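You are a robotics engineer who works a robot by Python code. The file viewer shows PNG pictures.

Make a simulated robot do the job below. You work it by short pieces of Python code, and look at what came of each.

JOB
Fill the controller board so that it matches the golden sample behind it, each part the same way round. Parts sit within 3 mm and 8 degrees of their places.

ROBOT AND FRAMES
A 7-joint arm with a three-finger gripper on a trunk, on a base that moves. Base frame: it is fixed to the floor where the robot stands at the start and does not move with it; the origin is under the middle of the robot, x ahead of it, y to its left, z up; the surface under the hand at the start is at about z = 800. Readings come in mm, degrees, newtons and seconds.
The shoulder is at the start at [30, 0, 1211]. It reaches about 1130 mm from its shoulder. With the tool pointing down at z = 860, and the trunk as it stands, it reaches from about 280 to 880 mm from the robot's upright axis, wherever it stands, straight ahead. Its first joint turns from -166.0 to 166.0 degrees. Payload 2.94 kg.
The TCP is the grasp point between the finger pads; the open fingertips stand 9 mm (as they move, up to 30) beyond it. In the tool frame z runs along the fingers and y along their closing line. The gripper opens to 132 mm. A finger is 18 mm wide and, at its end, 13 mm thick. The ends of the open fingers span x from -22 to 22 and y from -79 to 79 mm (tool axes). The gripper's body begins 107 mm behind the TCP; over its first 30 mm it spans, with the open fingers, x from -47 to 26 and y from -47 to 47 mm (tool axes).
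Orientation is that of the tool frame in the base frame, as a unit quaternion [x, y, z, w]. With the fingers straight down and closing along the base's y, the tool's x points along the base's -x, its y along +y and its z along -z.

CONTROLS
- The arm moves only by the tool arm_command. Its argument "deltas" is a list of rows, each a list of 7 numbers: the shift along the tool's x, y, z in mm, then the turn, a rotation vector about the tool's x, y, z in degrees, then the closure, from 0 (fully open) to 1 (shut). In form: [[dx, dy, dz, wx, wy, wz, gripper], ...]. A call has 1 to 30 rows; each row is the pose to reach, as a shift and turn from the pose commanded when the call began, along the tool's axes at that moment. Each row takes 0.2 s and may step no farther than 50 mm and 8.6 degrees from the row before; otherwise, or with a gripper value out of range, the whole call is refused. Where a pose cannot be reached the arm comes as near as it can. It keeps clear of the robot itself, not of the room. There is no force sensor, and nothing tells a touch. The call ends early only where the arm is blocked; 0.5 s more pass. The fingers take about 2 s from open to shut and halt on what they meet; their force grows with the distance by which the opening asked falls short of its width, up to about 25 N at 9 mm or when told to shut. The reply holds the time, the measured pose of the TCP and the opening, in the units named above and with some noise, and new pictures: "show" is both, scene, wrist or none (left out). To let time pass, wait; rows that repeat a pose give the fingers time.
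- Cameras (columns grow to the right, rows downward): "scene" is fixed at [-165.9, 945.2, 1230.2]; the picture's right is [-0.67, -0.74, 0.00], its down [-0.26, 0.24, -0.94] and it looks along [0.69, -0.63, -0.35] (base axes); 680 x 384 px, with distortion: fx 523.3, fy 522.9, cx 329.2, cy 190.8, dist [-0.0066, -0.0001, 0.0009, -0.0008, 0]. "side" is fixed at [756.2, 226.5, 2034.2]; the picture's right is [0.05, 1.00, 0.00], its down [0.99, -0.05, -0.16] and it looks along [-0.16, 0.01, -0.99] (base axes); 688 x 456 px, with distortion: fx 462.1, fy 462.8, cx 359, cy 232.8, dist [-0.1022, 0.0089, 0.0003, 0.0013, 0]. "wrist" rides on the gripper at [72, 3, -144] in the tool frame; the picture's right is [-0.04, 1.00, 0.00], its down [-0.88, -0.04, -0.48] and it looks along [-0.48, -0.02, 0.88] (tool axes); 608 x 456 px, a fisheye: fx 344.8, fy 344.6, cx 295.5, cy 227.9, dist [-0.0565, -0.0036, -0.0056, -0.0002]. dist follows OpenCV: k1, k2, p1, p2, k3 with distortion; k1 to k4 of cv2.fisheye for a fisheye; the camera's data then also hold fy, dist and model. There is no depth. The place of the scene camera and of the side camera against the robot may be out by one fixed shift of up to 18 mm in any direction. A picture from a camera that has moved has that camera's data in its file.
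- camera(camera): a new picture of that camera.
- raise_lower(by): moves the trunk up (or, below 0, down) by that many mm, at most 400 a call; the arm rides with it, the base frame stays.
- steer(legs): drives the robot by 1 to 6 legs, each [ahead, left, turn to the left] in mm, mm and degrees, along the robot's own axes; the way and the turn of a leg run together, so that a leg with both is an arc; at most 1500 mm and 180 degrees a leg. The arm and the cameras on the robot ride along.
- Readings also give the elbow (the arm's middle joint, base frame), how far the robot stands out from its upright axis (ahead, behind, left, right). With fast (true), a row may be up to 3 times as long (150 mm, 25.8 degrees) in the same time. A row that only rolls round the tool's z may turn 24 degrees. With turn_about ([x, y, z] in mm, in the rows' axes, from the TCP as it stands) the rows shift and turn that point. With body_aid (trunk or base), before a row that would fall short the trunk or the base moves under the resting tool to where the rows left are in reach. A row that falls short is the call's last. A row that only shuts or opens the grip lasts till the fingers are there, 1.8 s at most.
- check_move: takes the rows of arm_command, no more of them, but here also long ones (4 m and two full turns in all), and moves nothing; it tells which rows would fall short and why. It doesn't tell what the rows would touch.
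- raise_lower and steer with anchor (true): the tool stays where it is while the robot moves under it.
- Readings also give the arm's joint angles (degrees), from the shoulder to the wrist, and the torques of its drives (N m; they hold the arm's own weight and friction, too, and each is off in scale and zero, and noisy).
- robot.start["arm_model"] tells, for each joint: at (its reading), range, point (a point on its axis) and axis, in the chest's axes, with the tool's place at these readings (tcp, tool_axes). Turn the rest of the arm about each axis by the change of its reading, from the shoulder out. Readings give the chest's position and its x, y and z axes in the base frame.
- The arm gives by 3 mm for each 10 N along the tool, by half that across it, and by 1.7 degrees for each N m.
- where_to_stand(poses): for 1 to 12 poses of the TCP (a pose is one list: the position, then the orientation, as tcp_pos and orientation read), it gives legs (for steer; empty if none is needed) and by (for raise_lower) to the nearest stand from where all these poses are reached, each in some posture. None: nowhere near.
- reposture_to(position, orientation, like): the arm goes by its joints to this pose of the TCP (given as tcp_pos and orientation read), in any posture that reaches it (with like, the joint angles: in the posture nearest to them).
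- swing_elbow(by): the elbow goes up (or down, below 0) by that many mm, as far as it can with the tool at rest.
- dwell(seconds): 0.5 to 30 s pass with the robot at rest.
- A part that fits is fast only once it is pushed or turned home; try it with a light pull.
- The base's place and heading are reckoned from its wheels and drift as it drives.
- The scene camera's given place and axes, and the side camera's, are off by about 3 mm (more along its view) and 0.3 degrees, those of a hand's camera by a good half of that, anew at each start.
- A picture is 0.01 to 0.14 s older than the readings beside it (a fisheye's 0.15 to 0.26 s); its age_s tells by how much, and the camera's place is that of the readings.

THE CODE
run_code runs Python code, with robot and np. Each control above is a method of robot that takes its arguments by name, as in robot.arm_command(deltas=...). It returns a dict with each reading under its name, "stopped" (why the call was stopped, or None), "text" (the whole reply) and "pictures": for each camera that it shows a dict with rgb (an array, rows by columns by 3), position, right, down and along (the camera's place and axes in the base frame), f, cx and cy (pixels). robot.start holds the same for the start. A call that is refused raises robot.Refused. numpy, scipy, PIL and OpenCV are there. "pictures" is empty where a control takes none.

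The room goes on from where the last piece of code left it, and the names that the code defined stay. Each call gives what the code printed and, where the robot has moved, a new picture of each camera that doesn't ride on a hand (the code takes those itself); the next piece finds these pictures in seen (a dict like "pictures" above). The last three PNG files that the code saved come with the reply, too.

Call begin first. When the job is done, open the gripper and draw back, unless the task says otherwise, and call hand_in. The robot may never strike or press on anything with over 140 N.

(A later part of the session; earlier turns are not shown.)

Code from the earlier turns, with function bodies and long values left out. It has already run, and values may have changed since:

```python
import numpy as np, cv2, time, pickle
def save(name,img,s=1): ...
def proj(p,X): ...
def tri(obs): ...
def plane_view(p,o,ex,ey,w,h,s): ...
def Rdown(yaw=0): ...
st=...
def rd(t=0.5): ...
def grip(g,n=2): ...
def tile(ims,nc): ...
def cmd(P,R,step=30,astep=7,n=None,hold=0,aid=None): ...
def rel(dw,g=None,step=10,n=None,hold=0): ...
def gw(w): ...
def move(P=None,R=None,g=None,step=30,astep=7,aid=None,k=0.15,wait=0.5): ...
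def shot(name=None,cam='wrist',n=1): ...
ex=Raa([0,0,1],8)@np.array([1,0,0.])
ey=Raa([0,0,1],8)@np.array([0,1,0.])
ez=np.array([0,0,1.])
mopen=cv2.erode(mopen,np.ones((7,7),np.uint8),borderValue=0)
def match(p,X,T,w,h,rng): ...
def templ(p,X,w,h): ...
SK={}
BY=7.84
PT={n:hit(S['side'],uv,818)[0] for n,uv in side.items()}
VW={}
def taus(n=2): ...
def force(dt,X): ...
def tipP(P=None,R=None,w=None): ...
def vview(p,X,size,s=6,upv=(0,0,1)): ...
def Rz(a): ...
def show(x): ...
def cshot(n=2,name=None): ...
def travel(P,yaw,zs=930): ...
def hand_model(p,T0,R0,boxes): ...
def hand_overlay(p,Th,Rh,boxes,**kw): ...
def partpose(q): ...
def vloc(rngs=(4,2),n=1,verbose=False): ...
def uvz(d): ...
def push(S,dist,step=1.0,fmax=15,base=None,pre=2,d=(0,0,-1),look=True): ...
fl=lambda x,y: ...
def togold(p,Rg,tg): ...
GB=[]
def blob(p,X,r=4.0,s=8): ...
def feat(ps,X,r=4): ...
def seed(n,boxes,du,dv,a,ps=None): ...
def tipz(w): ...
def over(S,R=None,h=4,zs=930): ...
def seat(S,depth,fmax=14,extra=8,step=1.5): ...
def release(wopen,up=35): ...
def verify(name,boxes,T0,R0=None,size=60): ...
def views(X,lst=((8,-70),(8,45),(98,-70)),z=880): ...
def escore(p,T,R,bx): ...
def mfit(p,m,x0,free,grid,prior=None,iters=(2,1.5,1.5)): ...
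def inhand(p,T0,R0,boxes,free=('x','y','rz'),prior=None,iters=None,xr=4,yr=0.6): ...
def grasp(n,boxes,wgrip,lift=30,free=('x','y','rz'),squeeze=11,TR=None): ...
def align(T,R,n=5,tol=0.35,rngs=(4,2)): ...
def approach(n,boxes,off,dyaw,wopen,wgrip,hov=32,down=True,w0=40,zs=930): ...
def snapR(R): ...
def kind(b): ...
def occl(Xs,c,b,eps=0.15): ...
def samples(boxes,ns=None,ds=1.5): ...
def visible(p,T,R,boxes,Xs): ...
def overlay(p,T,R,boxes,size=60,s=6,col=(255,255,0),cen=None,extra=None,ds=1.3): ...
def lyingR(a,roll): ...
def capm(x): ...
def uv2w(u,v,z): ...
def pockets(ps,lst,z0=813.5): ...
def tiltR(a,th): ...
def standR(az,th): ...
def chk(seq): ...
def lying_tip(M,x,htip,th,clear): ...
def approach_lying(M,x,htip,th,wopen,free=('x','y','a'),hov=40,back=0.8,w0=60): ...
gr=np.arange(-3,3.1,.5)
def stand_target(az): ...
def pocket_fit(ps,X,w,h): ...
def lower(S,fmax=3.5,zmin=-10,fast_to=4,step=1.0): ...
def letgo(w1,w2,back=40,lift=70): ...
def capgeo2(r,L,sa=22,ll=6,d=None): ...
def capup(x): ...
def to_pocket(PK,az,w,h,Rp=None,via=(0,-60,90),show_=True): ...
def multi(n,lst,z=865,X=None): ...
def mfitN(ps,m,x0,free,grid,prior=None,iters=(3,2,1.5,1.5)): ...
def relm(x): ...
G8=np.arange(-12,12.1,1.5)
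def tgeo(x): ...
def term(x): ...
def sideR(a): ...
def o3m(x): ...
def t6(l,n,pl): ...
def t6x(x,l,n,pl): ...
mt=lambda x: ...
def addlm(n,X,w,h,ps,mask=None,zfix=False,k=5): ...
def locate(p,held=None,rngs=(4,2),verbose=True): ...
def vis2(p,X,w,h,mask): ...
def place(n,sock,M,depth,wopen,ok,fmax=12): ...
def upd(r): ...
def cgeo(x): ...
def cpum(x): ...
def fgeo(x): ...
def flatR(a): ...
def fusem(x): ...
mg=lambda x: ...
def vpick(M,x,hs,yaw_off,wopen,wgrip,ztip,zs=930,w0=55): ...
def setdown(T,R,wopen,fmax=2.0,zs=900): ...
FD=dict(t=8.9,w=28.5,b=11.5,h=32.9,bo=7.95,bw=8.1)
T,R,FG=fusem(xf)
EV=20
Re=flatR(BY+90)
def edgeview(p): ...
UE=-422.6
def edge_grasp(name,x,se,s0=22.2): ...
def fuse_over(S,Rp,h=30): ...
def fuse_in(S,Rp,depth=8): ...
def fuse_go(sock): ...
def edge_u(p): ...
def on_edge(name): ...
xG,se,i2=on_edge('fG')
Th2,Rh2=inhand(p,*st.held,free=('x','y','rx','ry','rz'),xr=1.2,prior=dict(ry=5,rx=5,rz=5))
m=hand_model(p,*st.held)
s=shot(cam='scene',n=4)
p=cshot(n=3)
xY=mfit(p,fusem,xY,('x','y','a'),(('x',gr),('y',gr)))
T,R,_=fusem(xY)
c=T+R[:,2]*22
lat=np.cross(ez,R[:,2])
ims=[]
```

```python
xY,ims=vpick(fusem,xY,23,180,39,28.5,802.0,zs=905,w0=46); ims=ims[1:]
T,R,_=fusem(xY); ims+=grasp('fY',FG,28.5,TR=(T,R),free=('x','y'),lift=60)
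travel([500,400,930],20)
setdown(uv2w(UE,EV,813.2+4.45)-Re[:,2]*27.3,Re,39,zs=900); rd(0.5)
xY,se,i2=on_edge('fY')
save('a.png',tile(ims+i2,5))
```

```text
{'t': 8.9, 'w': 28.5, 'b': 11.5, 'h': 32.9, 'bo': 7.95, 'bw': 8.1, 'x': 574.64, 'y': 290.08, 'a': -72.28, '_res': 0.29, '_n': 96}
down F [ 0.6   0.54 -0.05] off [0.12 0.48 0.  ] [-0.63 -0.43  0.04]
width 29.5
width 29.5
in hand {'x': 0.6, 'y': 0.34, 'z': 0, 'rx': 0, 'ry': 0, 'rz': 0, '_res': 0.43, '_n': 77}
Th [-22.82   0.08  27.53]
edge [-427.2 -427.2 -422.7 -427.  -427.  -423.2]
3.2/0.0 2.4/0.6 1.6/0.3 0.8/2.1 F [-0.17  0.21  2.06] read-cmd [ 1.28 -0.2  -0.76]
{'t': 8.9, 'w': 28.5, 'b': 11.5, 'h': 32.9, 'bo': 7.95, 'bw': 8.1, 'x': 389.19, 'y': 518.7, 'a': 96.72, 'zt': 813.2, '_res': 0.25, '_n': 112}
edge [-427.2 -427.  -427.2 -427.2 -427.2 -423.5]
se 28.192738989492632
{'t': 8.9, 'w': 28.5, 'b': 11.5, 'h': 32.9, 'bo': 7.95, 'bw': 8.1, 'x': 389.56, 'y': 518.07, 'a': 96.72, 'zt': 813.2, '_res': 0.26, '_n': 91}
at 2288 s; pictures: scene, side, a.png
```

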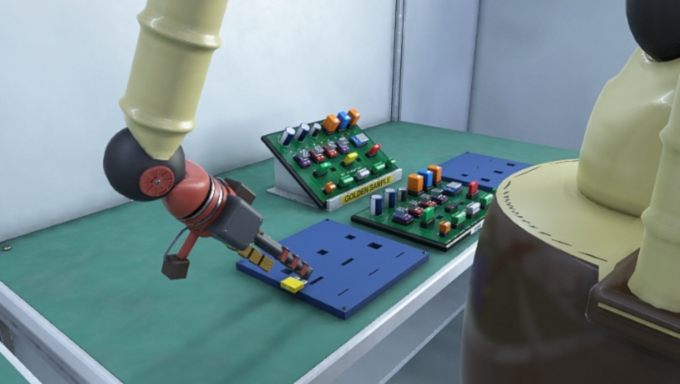

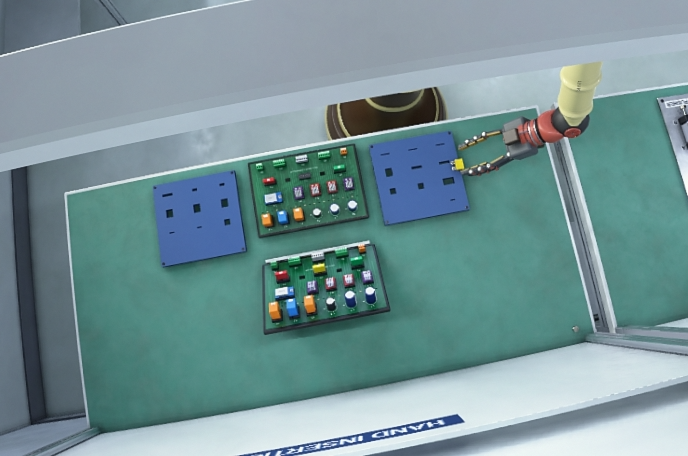

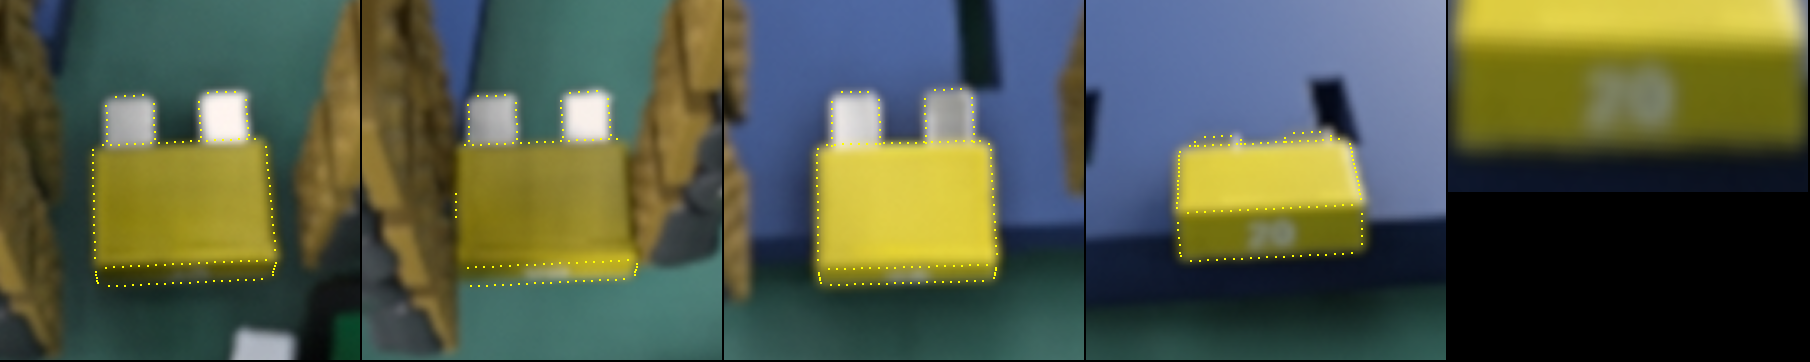

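```python
def edge_grasp(name,x,se,s0=22.2,bo=0.6):
    Rt=tiltR(x['a'],45); wo=40; tz=tipz(wo); g3_=np.arange(-4,4.1,.8)
    def tp(x,back):
        T,R,_=fusem(x); c=T+R[:,2]*s0; c[2]=813.2+(se-s0); return c-Rt[:,2]*(tz+back)
    st.g=gw(wo); cmd(tp(x,30),Rt,step=8,hold=4); rd(0.6)
    for back in (16,6):
        p=cshot(); x=mfit(p,fusem,x,('x','y'),(('x',gr),('y',g3_))); cmd(tp(x,back),Rt,step=4); rd(0.6)
    rel(Rt[:,2]*0.9); t0=taus(2); Fs=[]
    for i in range(10):
        rel(Rt[:,2]*0.9); F=force(taus(2)-t0,tipP()); f=-F@Rt[:,2]; Fs.append(round(float(f),1))
        if f>2.2: break
    else: raise RuntimeError('no edge found %s'%Fs)
    print('F',Fs,uvz(F),'past nominal',(st.Pc-tp(x,0))@Rt[:,2])
    p=cshot(n=3); T,R,geo=fusem(x)
    Rh=st.Rc.T@R; Th=st.Rc.T@(T-st.Pc); Th[2]+=tz-(Th+Rh@np.array([-4.45,0,se]))[2]
    Th,Rh=inhand(p,Th,Rh,geo,free=('x','y')); ims=[hand_overlay(p,Th,Rh,geo)]
    print('tip in part (t from mid, y, s)',Rh.T@(np.array([0,0,tz])-Th))
    rel(-Rt[:,2]*(f/2.8+bo)); rd(0.5); Th=Th+[0,0,bo]
    grip(gw(31),2); grip(gw(18),3); rd(0.5); print('width',st.w)
    rel([0,0,4],step=2); rel([0,0,36],step=10); rd(0.6); p=cshot(n=3); print('width',st.w)
    Th,Rh=inhand(p,Th,Rh,geo,free=('x','y'),yr=1.8); st.held=(Th,Rh,geo); st.ph=p; ims.append(hand_overlay(p,Th,Rh,geo))
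    inhand(p,Th,Rh,geo,free=('x','y','rx','ry','rz'),xr=0.4,prior=dict(ry=5,rx=5,rz=5))
    return ims
ims=edge_grasp('fY',dict(xY,a=97.2),24.3,s0=19.9,bo=2.2)
fuse_over(SK['F2'],Rz(BY))
p=cshot(n=5); q=locate(p,st.held); print(st.lres)
Th2,Rh2=inhand(p,*st.held,free=('x','y','rx','ry','rz'),xr=1.2,prior=dict(ry=5,rx=5,rz=5))
save('a.png',tile([ims[0],hand_overlay(p,*st.held,size=40,s=12),hand_overlay(p,Th2,Rh2,FG,size=40,s=12)],3))
```

```text
F [0.5, 0.7, -0.1, -0.8, 0.6, 3.6] [-1.45 -0.32  3.64] past nominal 0.3000000000002107
in hand {'x': -0.7, 'y': -1.2, 'z': 0, 'rx': 0, 'ry': 0, 'rz': 0, '_res': 0.25, '_n': 94}
tip in part (t from mid, y, s) [-0.55  1.2  20.4 ]
width 29.2
width 29.2
in hand {'x': -0.49, 'y': 0.56, 'z': 0, 'rx': 0, 'ry': 0, 'rz': 0, '_res': 0.27, '_n': 76}
in hand {'x': 0.0, 'y': -0.09, 'z': 0, 'rx': -1.64, 'ry': 1.49, 'rz': -0.54, '_res': 0.22, '_n': 71}
[ 22.   48.6  29.3  62.3 -20.8  81.  -18.6] [337.1, 240.2, 1385.4]
locate n=7 res 0.11 [ 0.16 -0.01 -1.01  0.13 -0.02 -0.06]
{'F2': 0.09, 'd4': 0.27, 'lX4': 0.14, 'lX1': 0.07, 'lX5': 0.11, 'lF2': 0.07, 'lF3': 0.57}
in hand {'x': 0.42, 'y': 0.75, 'z': 0, 'rx': -4.99, 'ry': 0.14, 'rz': -2.24, '_res': 0.15, '_n': 77}
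at 2325 s; pictures: scene, side, a.png
```

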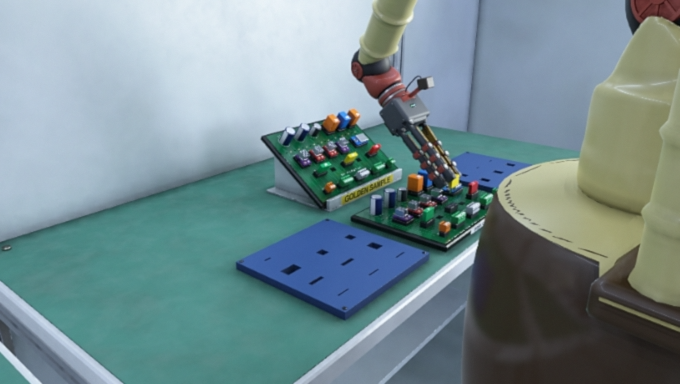

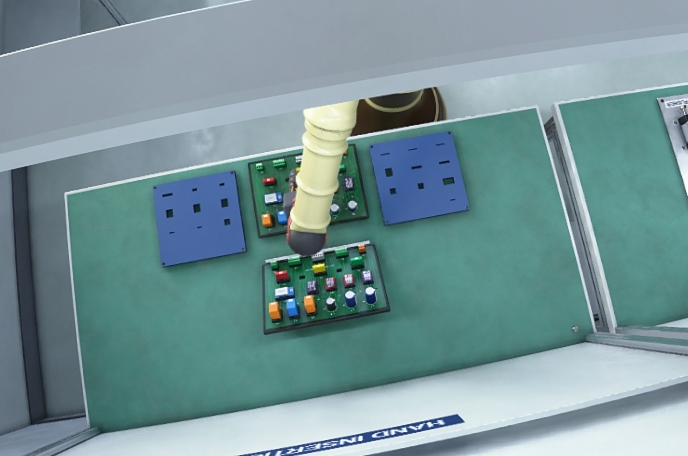

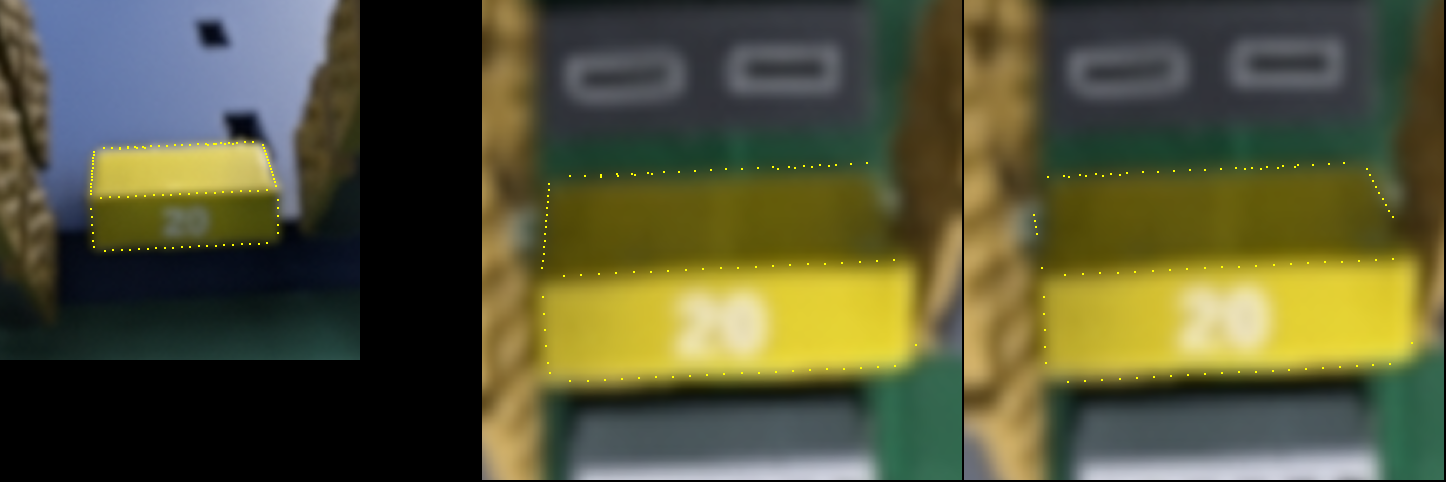

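```python
m=hand_model(p,*st.held); T,R,_=m(dict(x=0.3,y=0,z=0,rx=-0.4,ry=0.5,rz=-0.2)); st.held=(p['R'].T@(T-p['P']),p['R'].T@R,FG)
d=fuse_in(SK['F2'],Rz(BY),depth=7.5)
s=shot(cam='scene',n=4)
save('a.png',tile([hand_overlay(st.qv,*st.held,size=60,s=6),vview(s,SK['F2']+[0,0,15],(90,90),4)[0]],2))
```

```text
align 0.29 0.79 0.80 err [ 0.64  0.48 -0.08] [-0.2  -0.26  0.25]
align 0.74 0.33 err [ 0.01 -0.33  0.11] [-0.29 -0.32  0.29]
3.9/0N 2.9/-0N 1.9/0N 0.6/0N -0.2/-0N -1.2/-0N -1.9/0N -2.6/3N -4.4/-0N -5.2/1N -6.2/1N -6.7/1N -7.5/1N
end [ 0.4  -0.12 -7.53] F [2.59 0.27 1.11]
at 2350 s; pictures: scene, side, a.png
```

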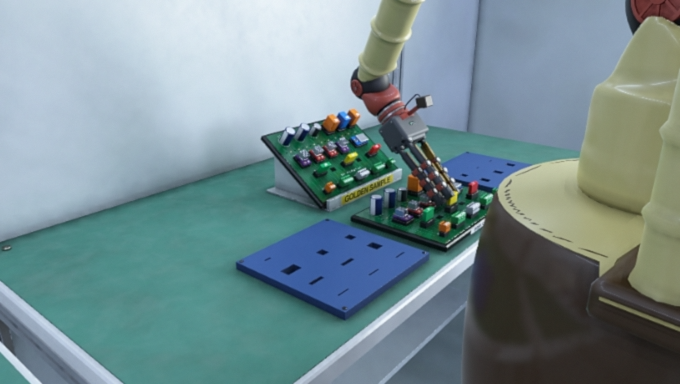

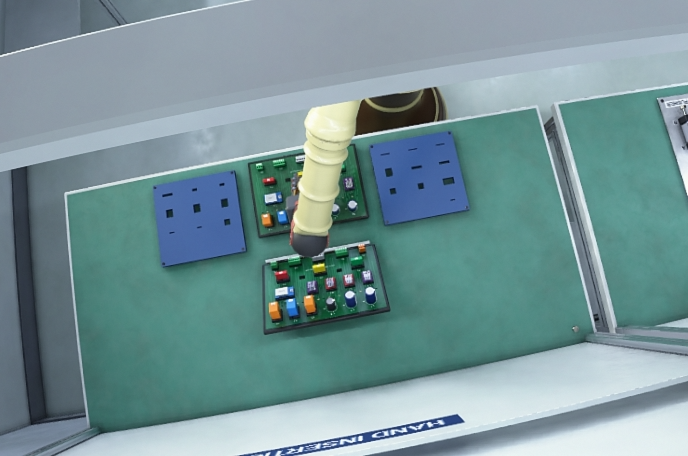

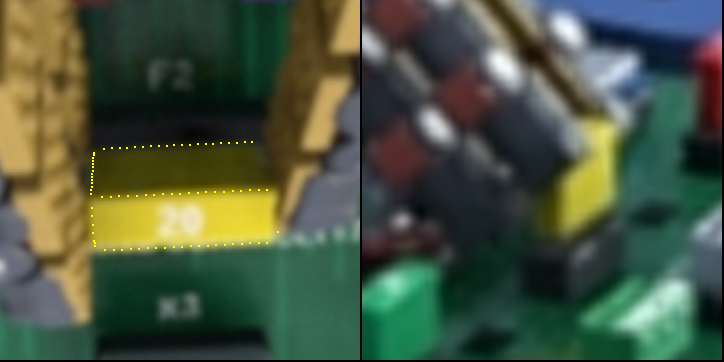

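```python
fuse_go('F2'); grip(gw(2),3); print(st.w)
def press(n,top,yaw=BY-90,off=(0,0),fmax=12,h0=7,zs=900):
    X=SK[n]+[0,0,top]-ey*off[0]+ex*off[1]; tz=tipz(st.w)+0.3
    travel(X+[0,0,tz+h0+6],yaw,zs=zs); q=vloc(); e=X+[0,0,tz+h0]-q['P']; rel(e,step=4); out=[];bs=[]
    for i in range(18):
        rel([0,0,-1.2]); t=taus(2)
        if i<2: bs.append(t); st.t0=np.mean(bs,0)
        F=force(t-st.t0,tipP()); q=vloc(); e=uvz(q['P']+q['R'][:,2]*tz-SK[n]); out.append('%.1f/%.0f'%(e[2],F[2]))
        if F[2]>fmax or np.linalg.norm(F)>fmax*1.6: break
    print(n,' '.join(out),'at',e[:2]); rel([0,0,8],step=2); rel([0,0,20],step=10)
for n in('F2','F3','F1'): press(n,21.5,h0=8)
```

```text
0.0
F2 27.8/0 26.2/0 25.4/-0 23.9/-1 22.7/0 22.0/0 22.1/5 22.1/7 22.1/9 22.0/14 at [1.18 1.46]
F3 27.6/0 26.6/-0 25.3/-0 24.4/0 23.5/0 22.6/-0 22.2/4 22.2/6 22.1/9 22.1/10 22.0/13 at [1.14 1.76]
F1 28.3/0 27.6/0 25.8/-0 24.5/0 22.6/-0 22.1/0 22.2/5 22.1/7 22.0/12 21.9/11 21.8/17 at [0.62 1.33]
at 2427 s; pictures: scene, side
```

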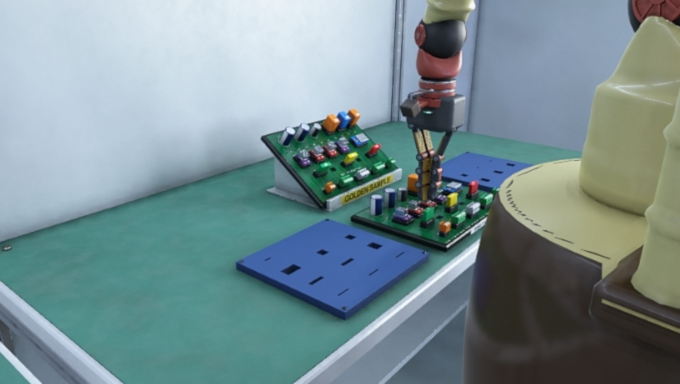

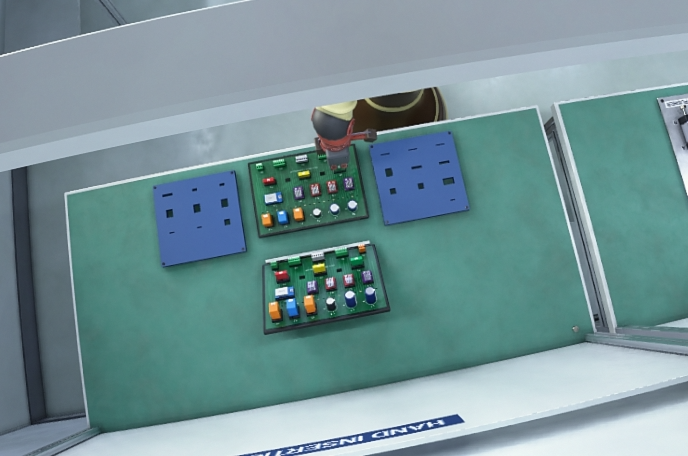

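```python
grip(0,2); FV=[]
for u,v,yaw,z in ((-90,-20,8,900),(0,-20,8,900),(90,-20,8,900),(90,70,8,905),(0,70,8,905),(-90,70,8,905),(-80,135,8,920),(0,135,8,920),(80,135,8,920)):
    travel(uv2w(u,v,z),yaw,zs=z); FV.append(vloc(n=3))
travel(uv2w(0,40,1000),8,zs=1000); pall=vloc(n=4,rngs=(5,3,2))
feats={}
for n in SK:
    k=n[0]
    if n=='U5': feats[n]=((0,-5.2,9.9),34,26)
    elif k=='U': feats[n]=((-11.3,0,5.1),19,9)
    elif k=='K': feats[n]=((-7.8,0,34.5),15,11)
    elif k=='C': feats[n]=((0,0,36 if n!='C3' else 26.2),26,26)
    elif k=='F': feats[n]=((0,0,22),16,8)
    else: feats[n]=((2.5,0,14.5),30 if n in('X2','X3','X4') else 15,7)
def stereo(ps,X,w,h):
    vs=[p for p in ps if vis2(p,X,w+8,h+8,mopen)]
    vs=sorted(vs,key=lambda p:-(p['position']-X)[2]/np.linalg.norm(p['position']-X))[:4]
    for it in range(2):
        T=templ(vs[0],X,w,h); obs=[(vs[0],proj(vs[0],X)[0])]
        for p in vs[1:]:
            Y,s=match(p,X,T,w,h,2.5)
            if s>0.6: obs.append((p,proj(p,Y)[0]))
        if len(obs)<2: return X*np.nan,vs[0],0
        X,e=tri(obs)
    return X,vs[0],len(obs)
for n,(off,w,h) in feats.items():
    X0=SK[n]+Rz(BY)@np.array(off,float)
    try:
        Xg,pg,ng=stereo(GB,X0,w,h); Xm,pm,nm=stereo(FV,X0,w,h)
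        zz=Xm[2] if np.isfinite(Xm[2]) else X0[2]; Xr=np.array([X0[0],X0[1],zz]); Y,s=match(pm,Xr,templ(pg,Xr,w,h),w,h,3)
        print('%s gold z %.1f (%d) mine z %.1f (%d)  shift'%(n,Xg[2]-SK[n][2],ng,Xm[2]-SK[n][2],nm),None if Y is None else uvz(Y-Xr)[:2].round(1),'match %.2f'%s)
    except Exception as e: print(n,'ERR',e)
save('a.png',plane_view(pall,uv2w(0,12,835),-ey,-ex,300,215,4.5))
```

```text
C1 gold z nan (0) mine z 36.5 (4)  shift [0.  0.2] match 0.84
C2 gold z 35.7 (2) mine z 36.7 (4)  shift [-0.1  0. ] match 0.86
C3 gold z 26.7 (3) mine z 26.3 (4)  shift [-0.3 -0.1] match 0.78
K1 gold z 35.0 (4) mine z 35.3 (4)  shift [-0. -0.] match 0.81
K2 gold z 34.8 (2) mine z 35.3 (4)  shift [0.1 0.1] match 0.81
K3 gold z 35.7 (3) mine z 35.8 (4)  shift [ 0.2 -0.5] match 0.87
U1 gold z 6.1 (4) mine z 5.9 (3)  shift [-0.1  0.1] match 0.97
U2 gold z 6.1 (4) mine z 5.8 (4)  shift [-0.  -0.2] match 0.96
U3 gold z 5.4 (4) mine z 5.9 (4)  shift [0.1 0.1] match 0.96
U4 gold z 5.8 (4) mine z 5.5 (4)  shift [ 0.2 -0.4] match 0.96
U5 gold z 9.0 (4) mine z 9.8 (4)  shift [-0.3 -0. ] match 0.89
F1 gold z 22.1 (4) mine z 22.0 (4)  shift [0.1 0. ] match 0.92
F2 gold z 21.7 (4) mine z 21.9 (4)  shift [ 0.2 -0.2] match 0.95
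F3 gold z 21.5 (4) mine z 21.9 (4)  shift [-0.   0.1] match 0.94
X1 gold z 13.9 (4) mine z 14.0 (2)  shift [-0.1 -0. ] match 0.98
X2 gold z 14.0 (4) mine z 14.3 (3)  shift [-0.1 -0. ] match 0.98
X3 gold z 14.1 (4) mine z 14.5 (3)  shift [0.2 0.1] match 0.98
X4 gold z 13.8 (4) mine z 14.3 (3)  shift [0.  0.1] match 0.97
X5 gold z 13.6 (4) mine z 13.9 (2)  shift [0.1 0.2] match 0.97
at 2453 s; pictures: scene, side, a.png
```

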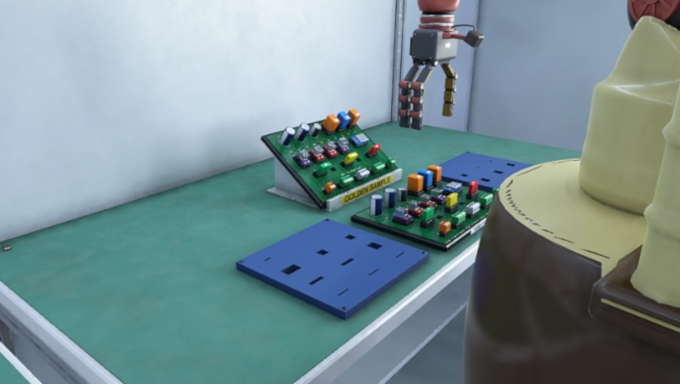

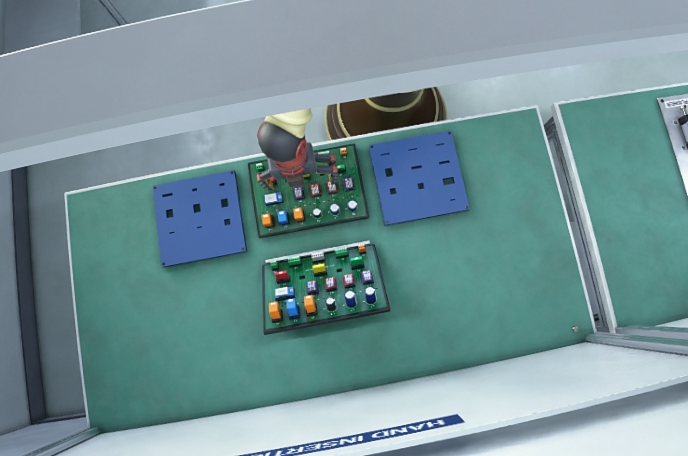

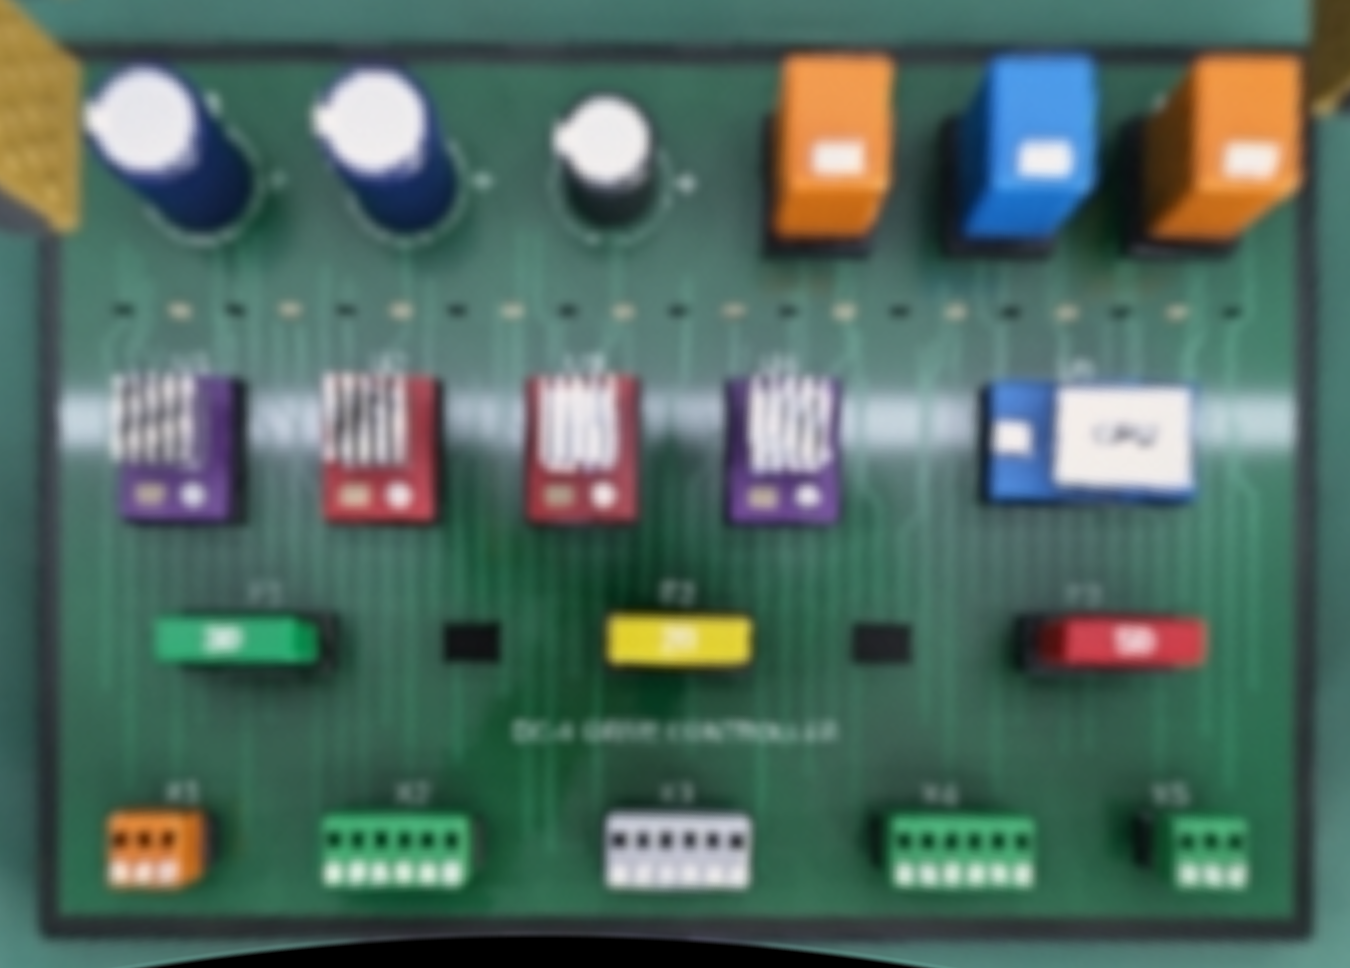

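```python
rd(0.5); print(st.P,st.P-st.Pc,st.w)
grip(gw(2),3)
press('U5',9.9,off=(4,0),h0=7,zs=910)
move([st.Pc[0],st.Pc[1],930],step=15); grip(0,3)
travel(uv2w(0,40,1000),8,zs=1000); pall=vloc(n=4,rngs=(5,3,2))
save('a.png',plane_view(pall,uv2w(0,12,835),-ey,-ex,300,215,3.5))
travel([440,400,1080],8,zs=1080); rd(2); print(st.P,st.w)
```

```text
[467.25 106.06 999.42] [-0.29 -0.43 -0.49] 132.1
U5 15.6/0 14.7/-0 13.7/0 11.6/-0 10.7/0 10.7/2 10.6/6 10.5/8 10.5/10 10.5/15 at [ 5.22 -1.36]
[ 443.06  400.99 1080.42] 131.6
at 2494 s; pictures: scene, side, a.png
```

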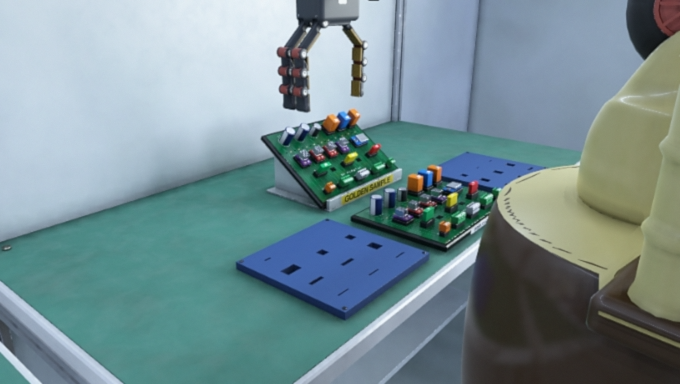

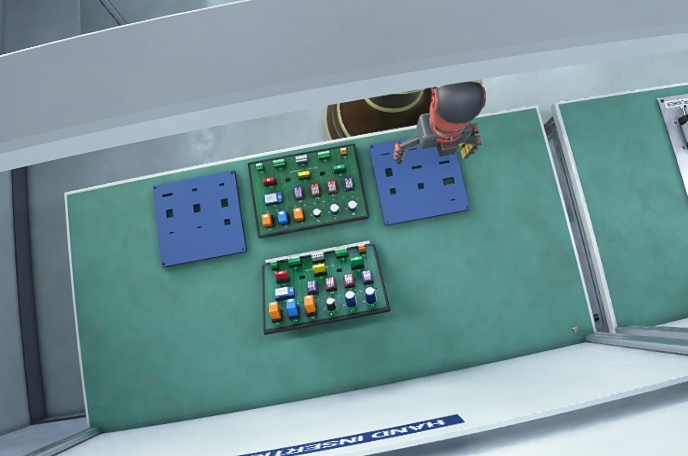

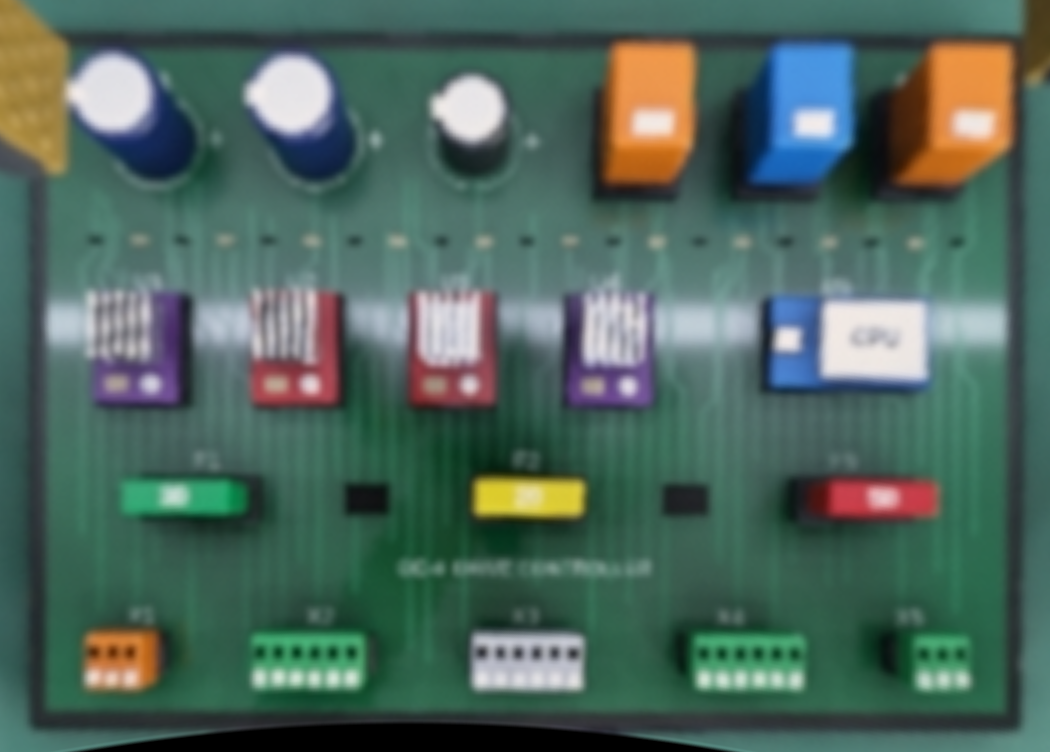

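Request:
hand_in()

```text
Handed in.
```

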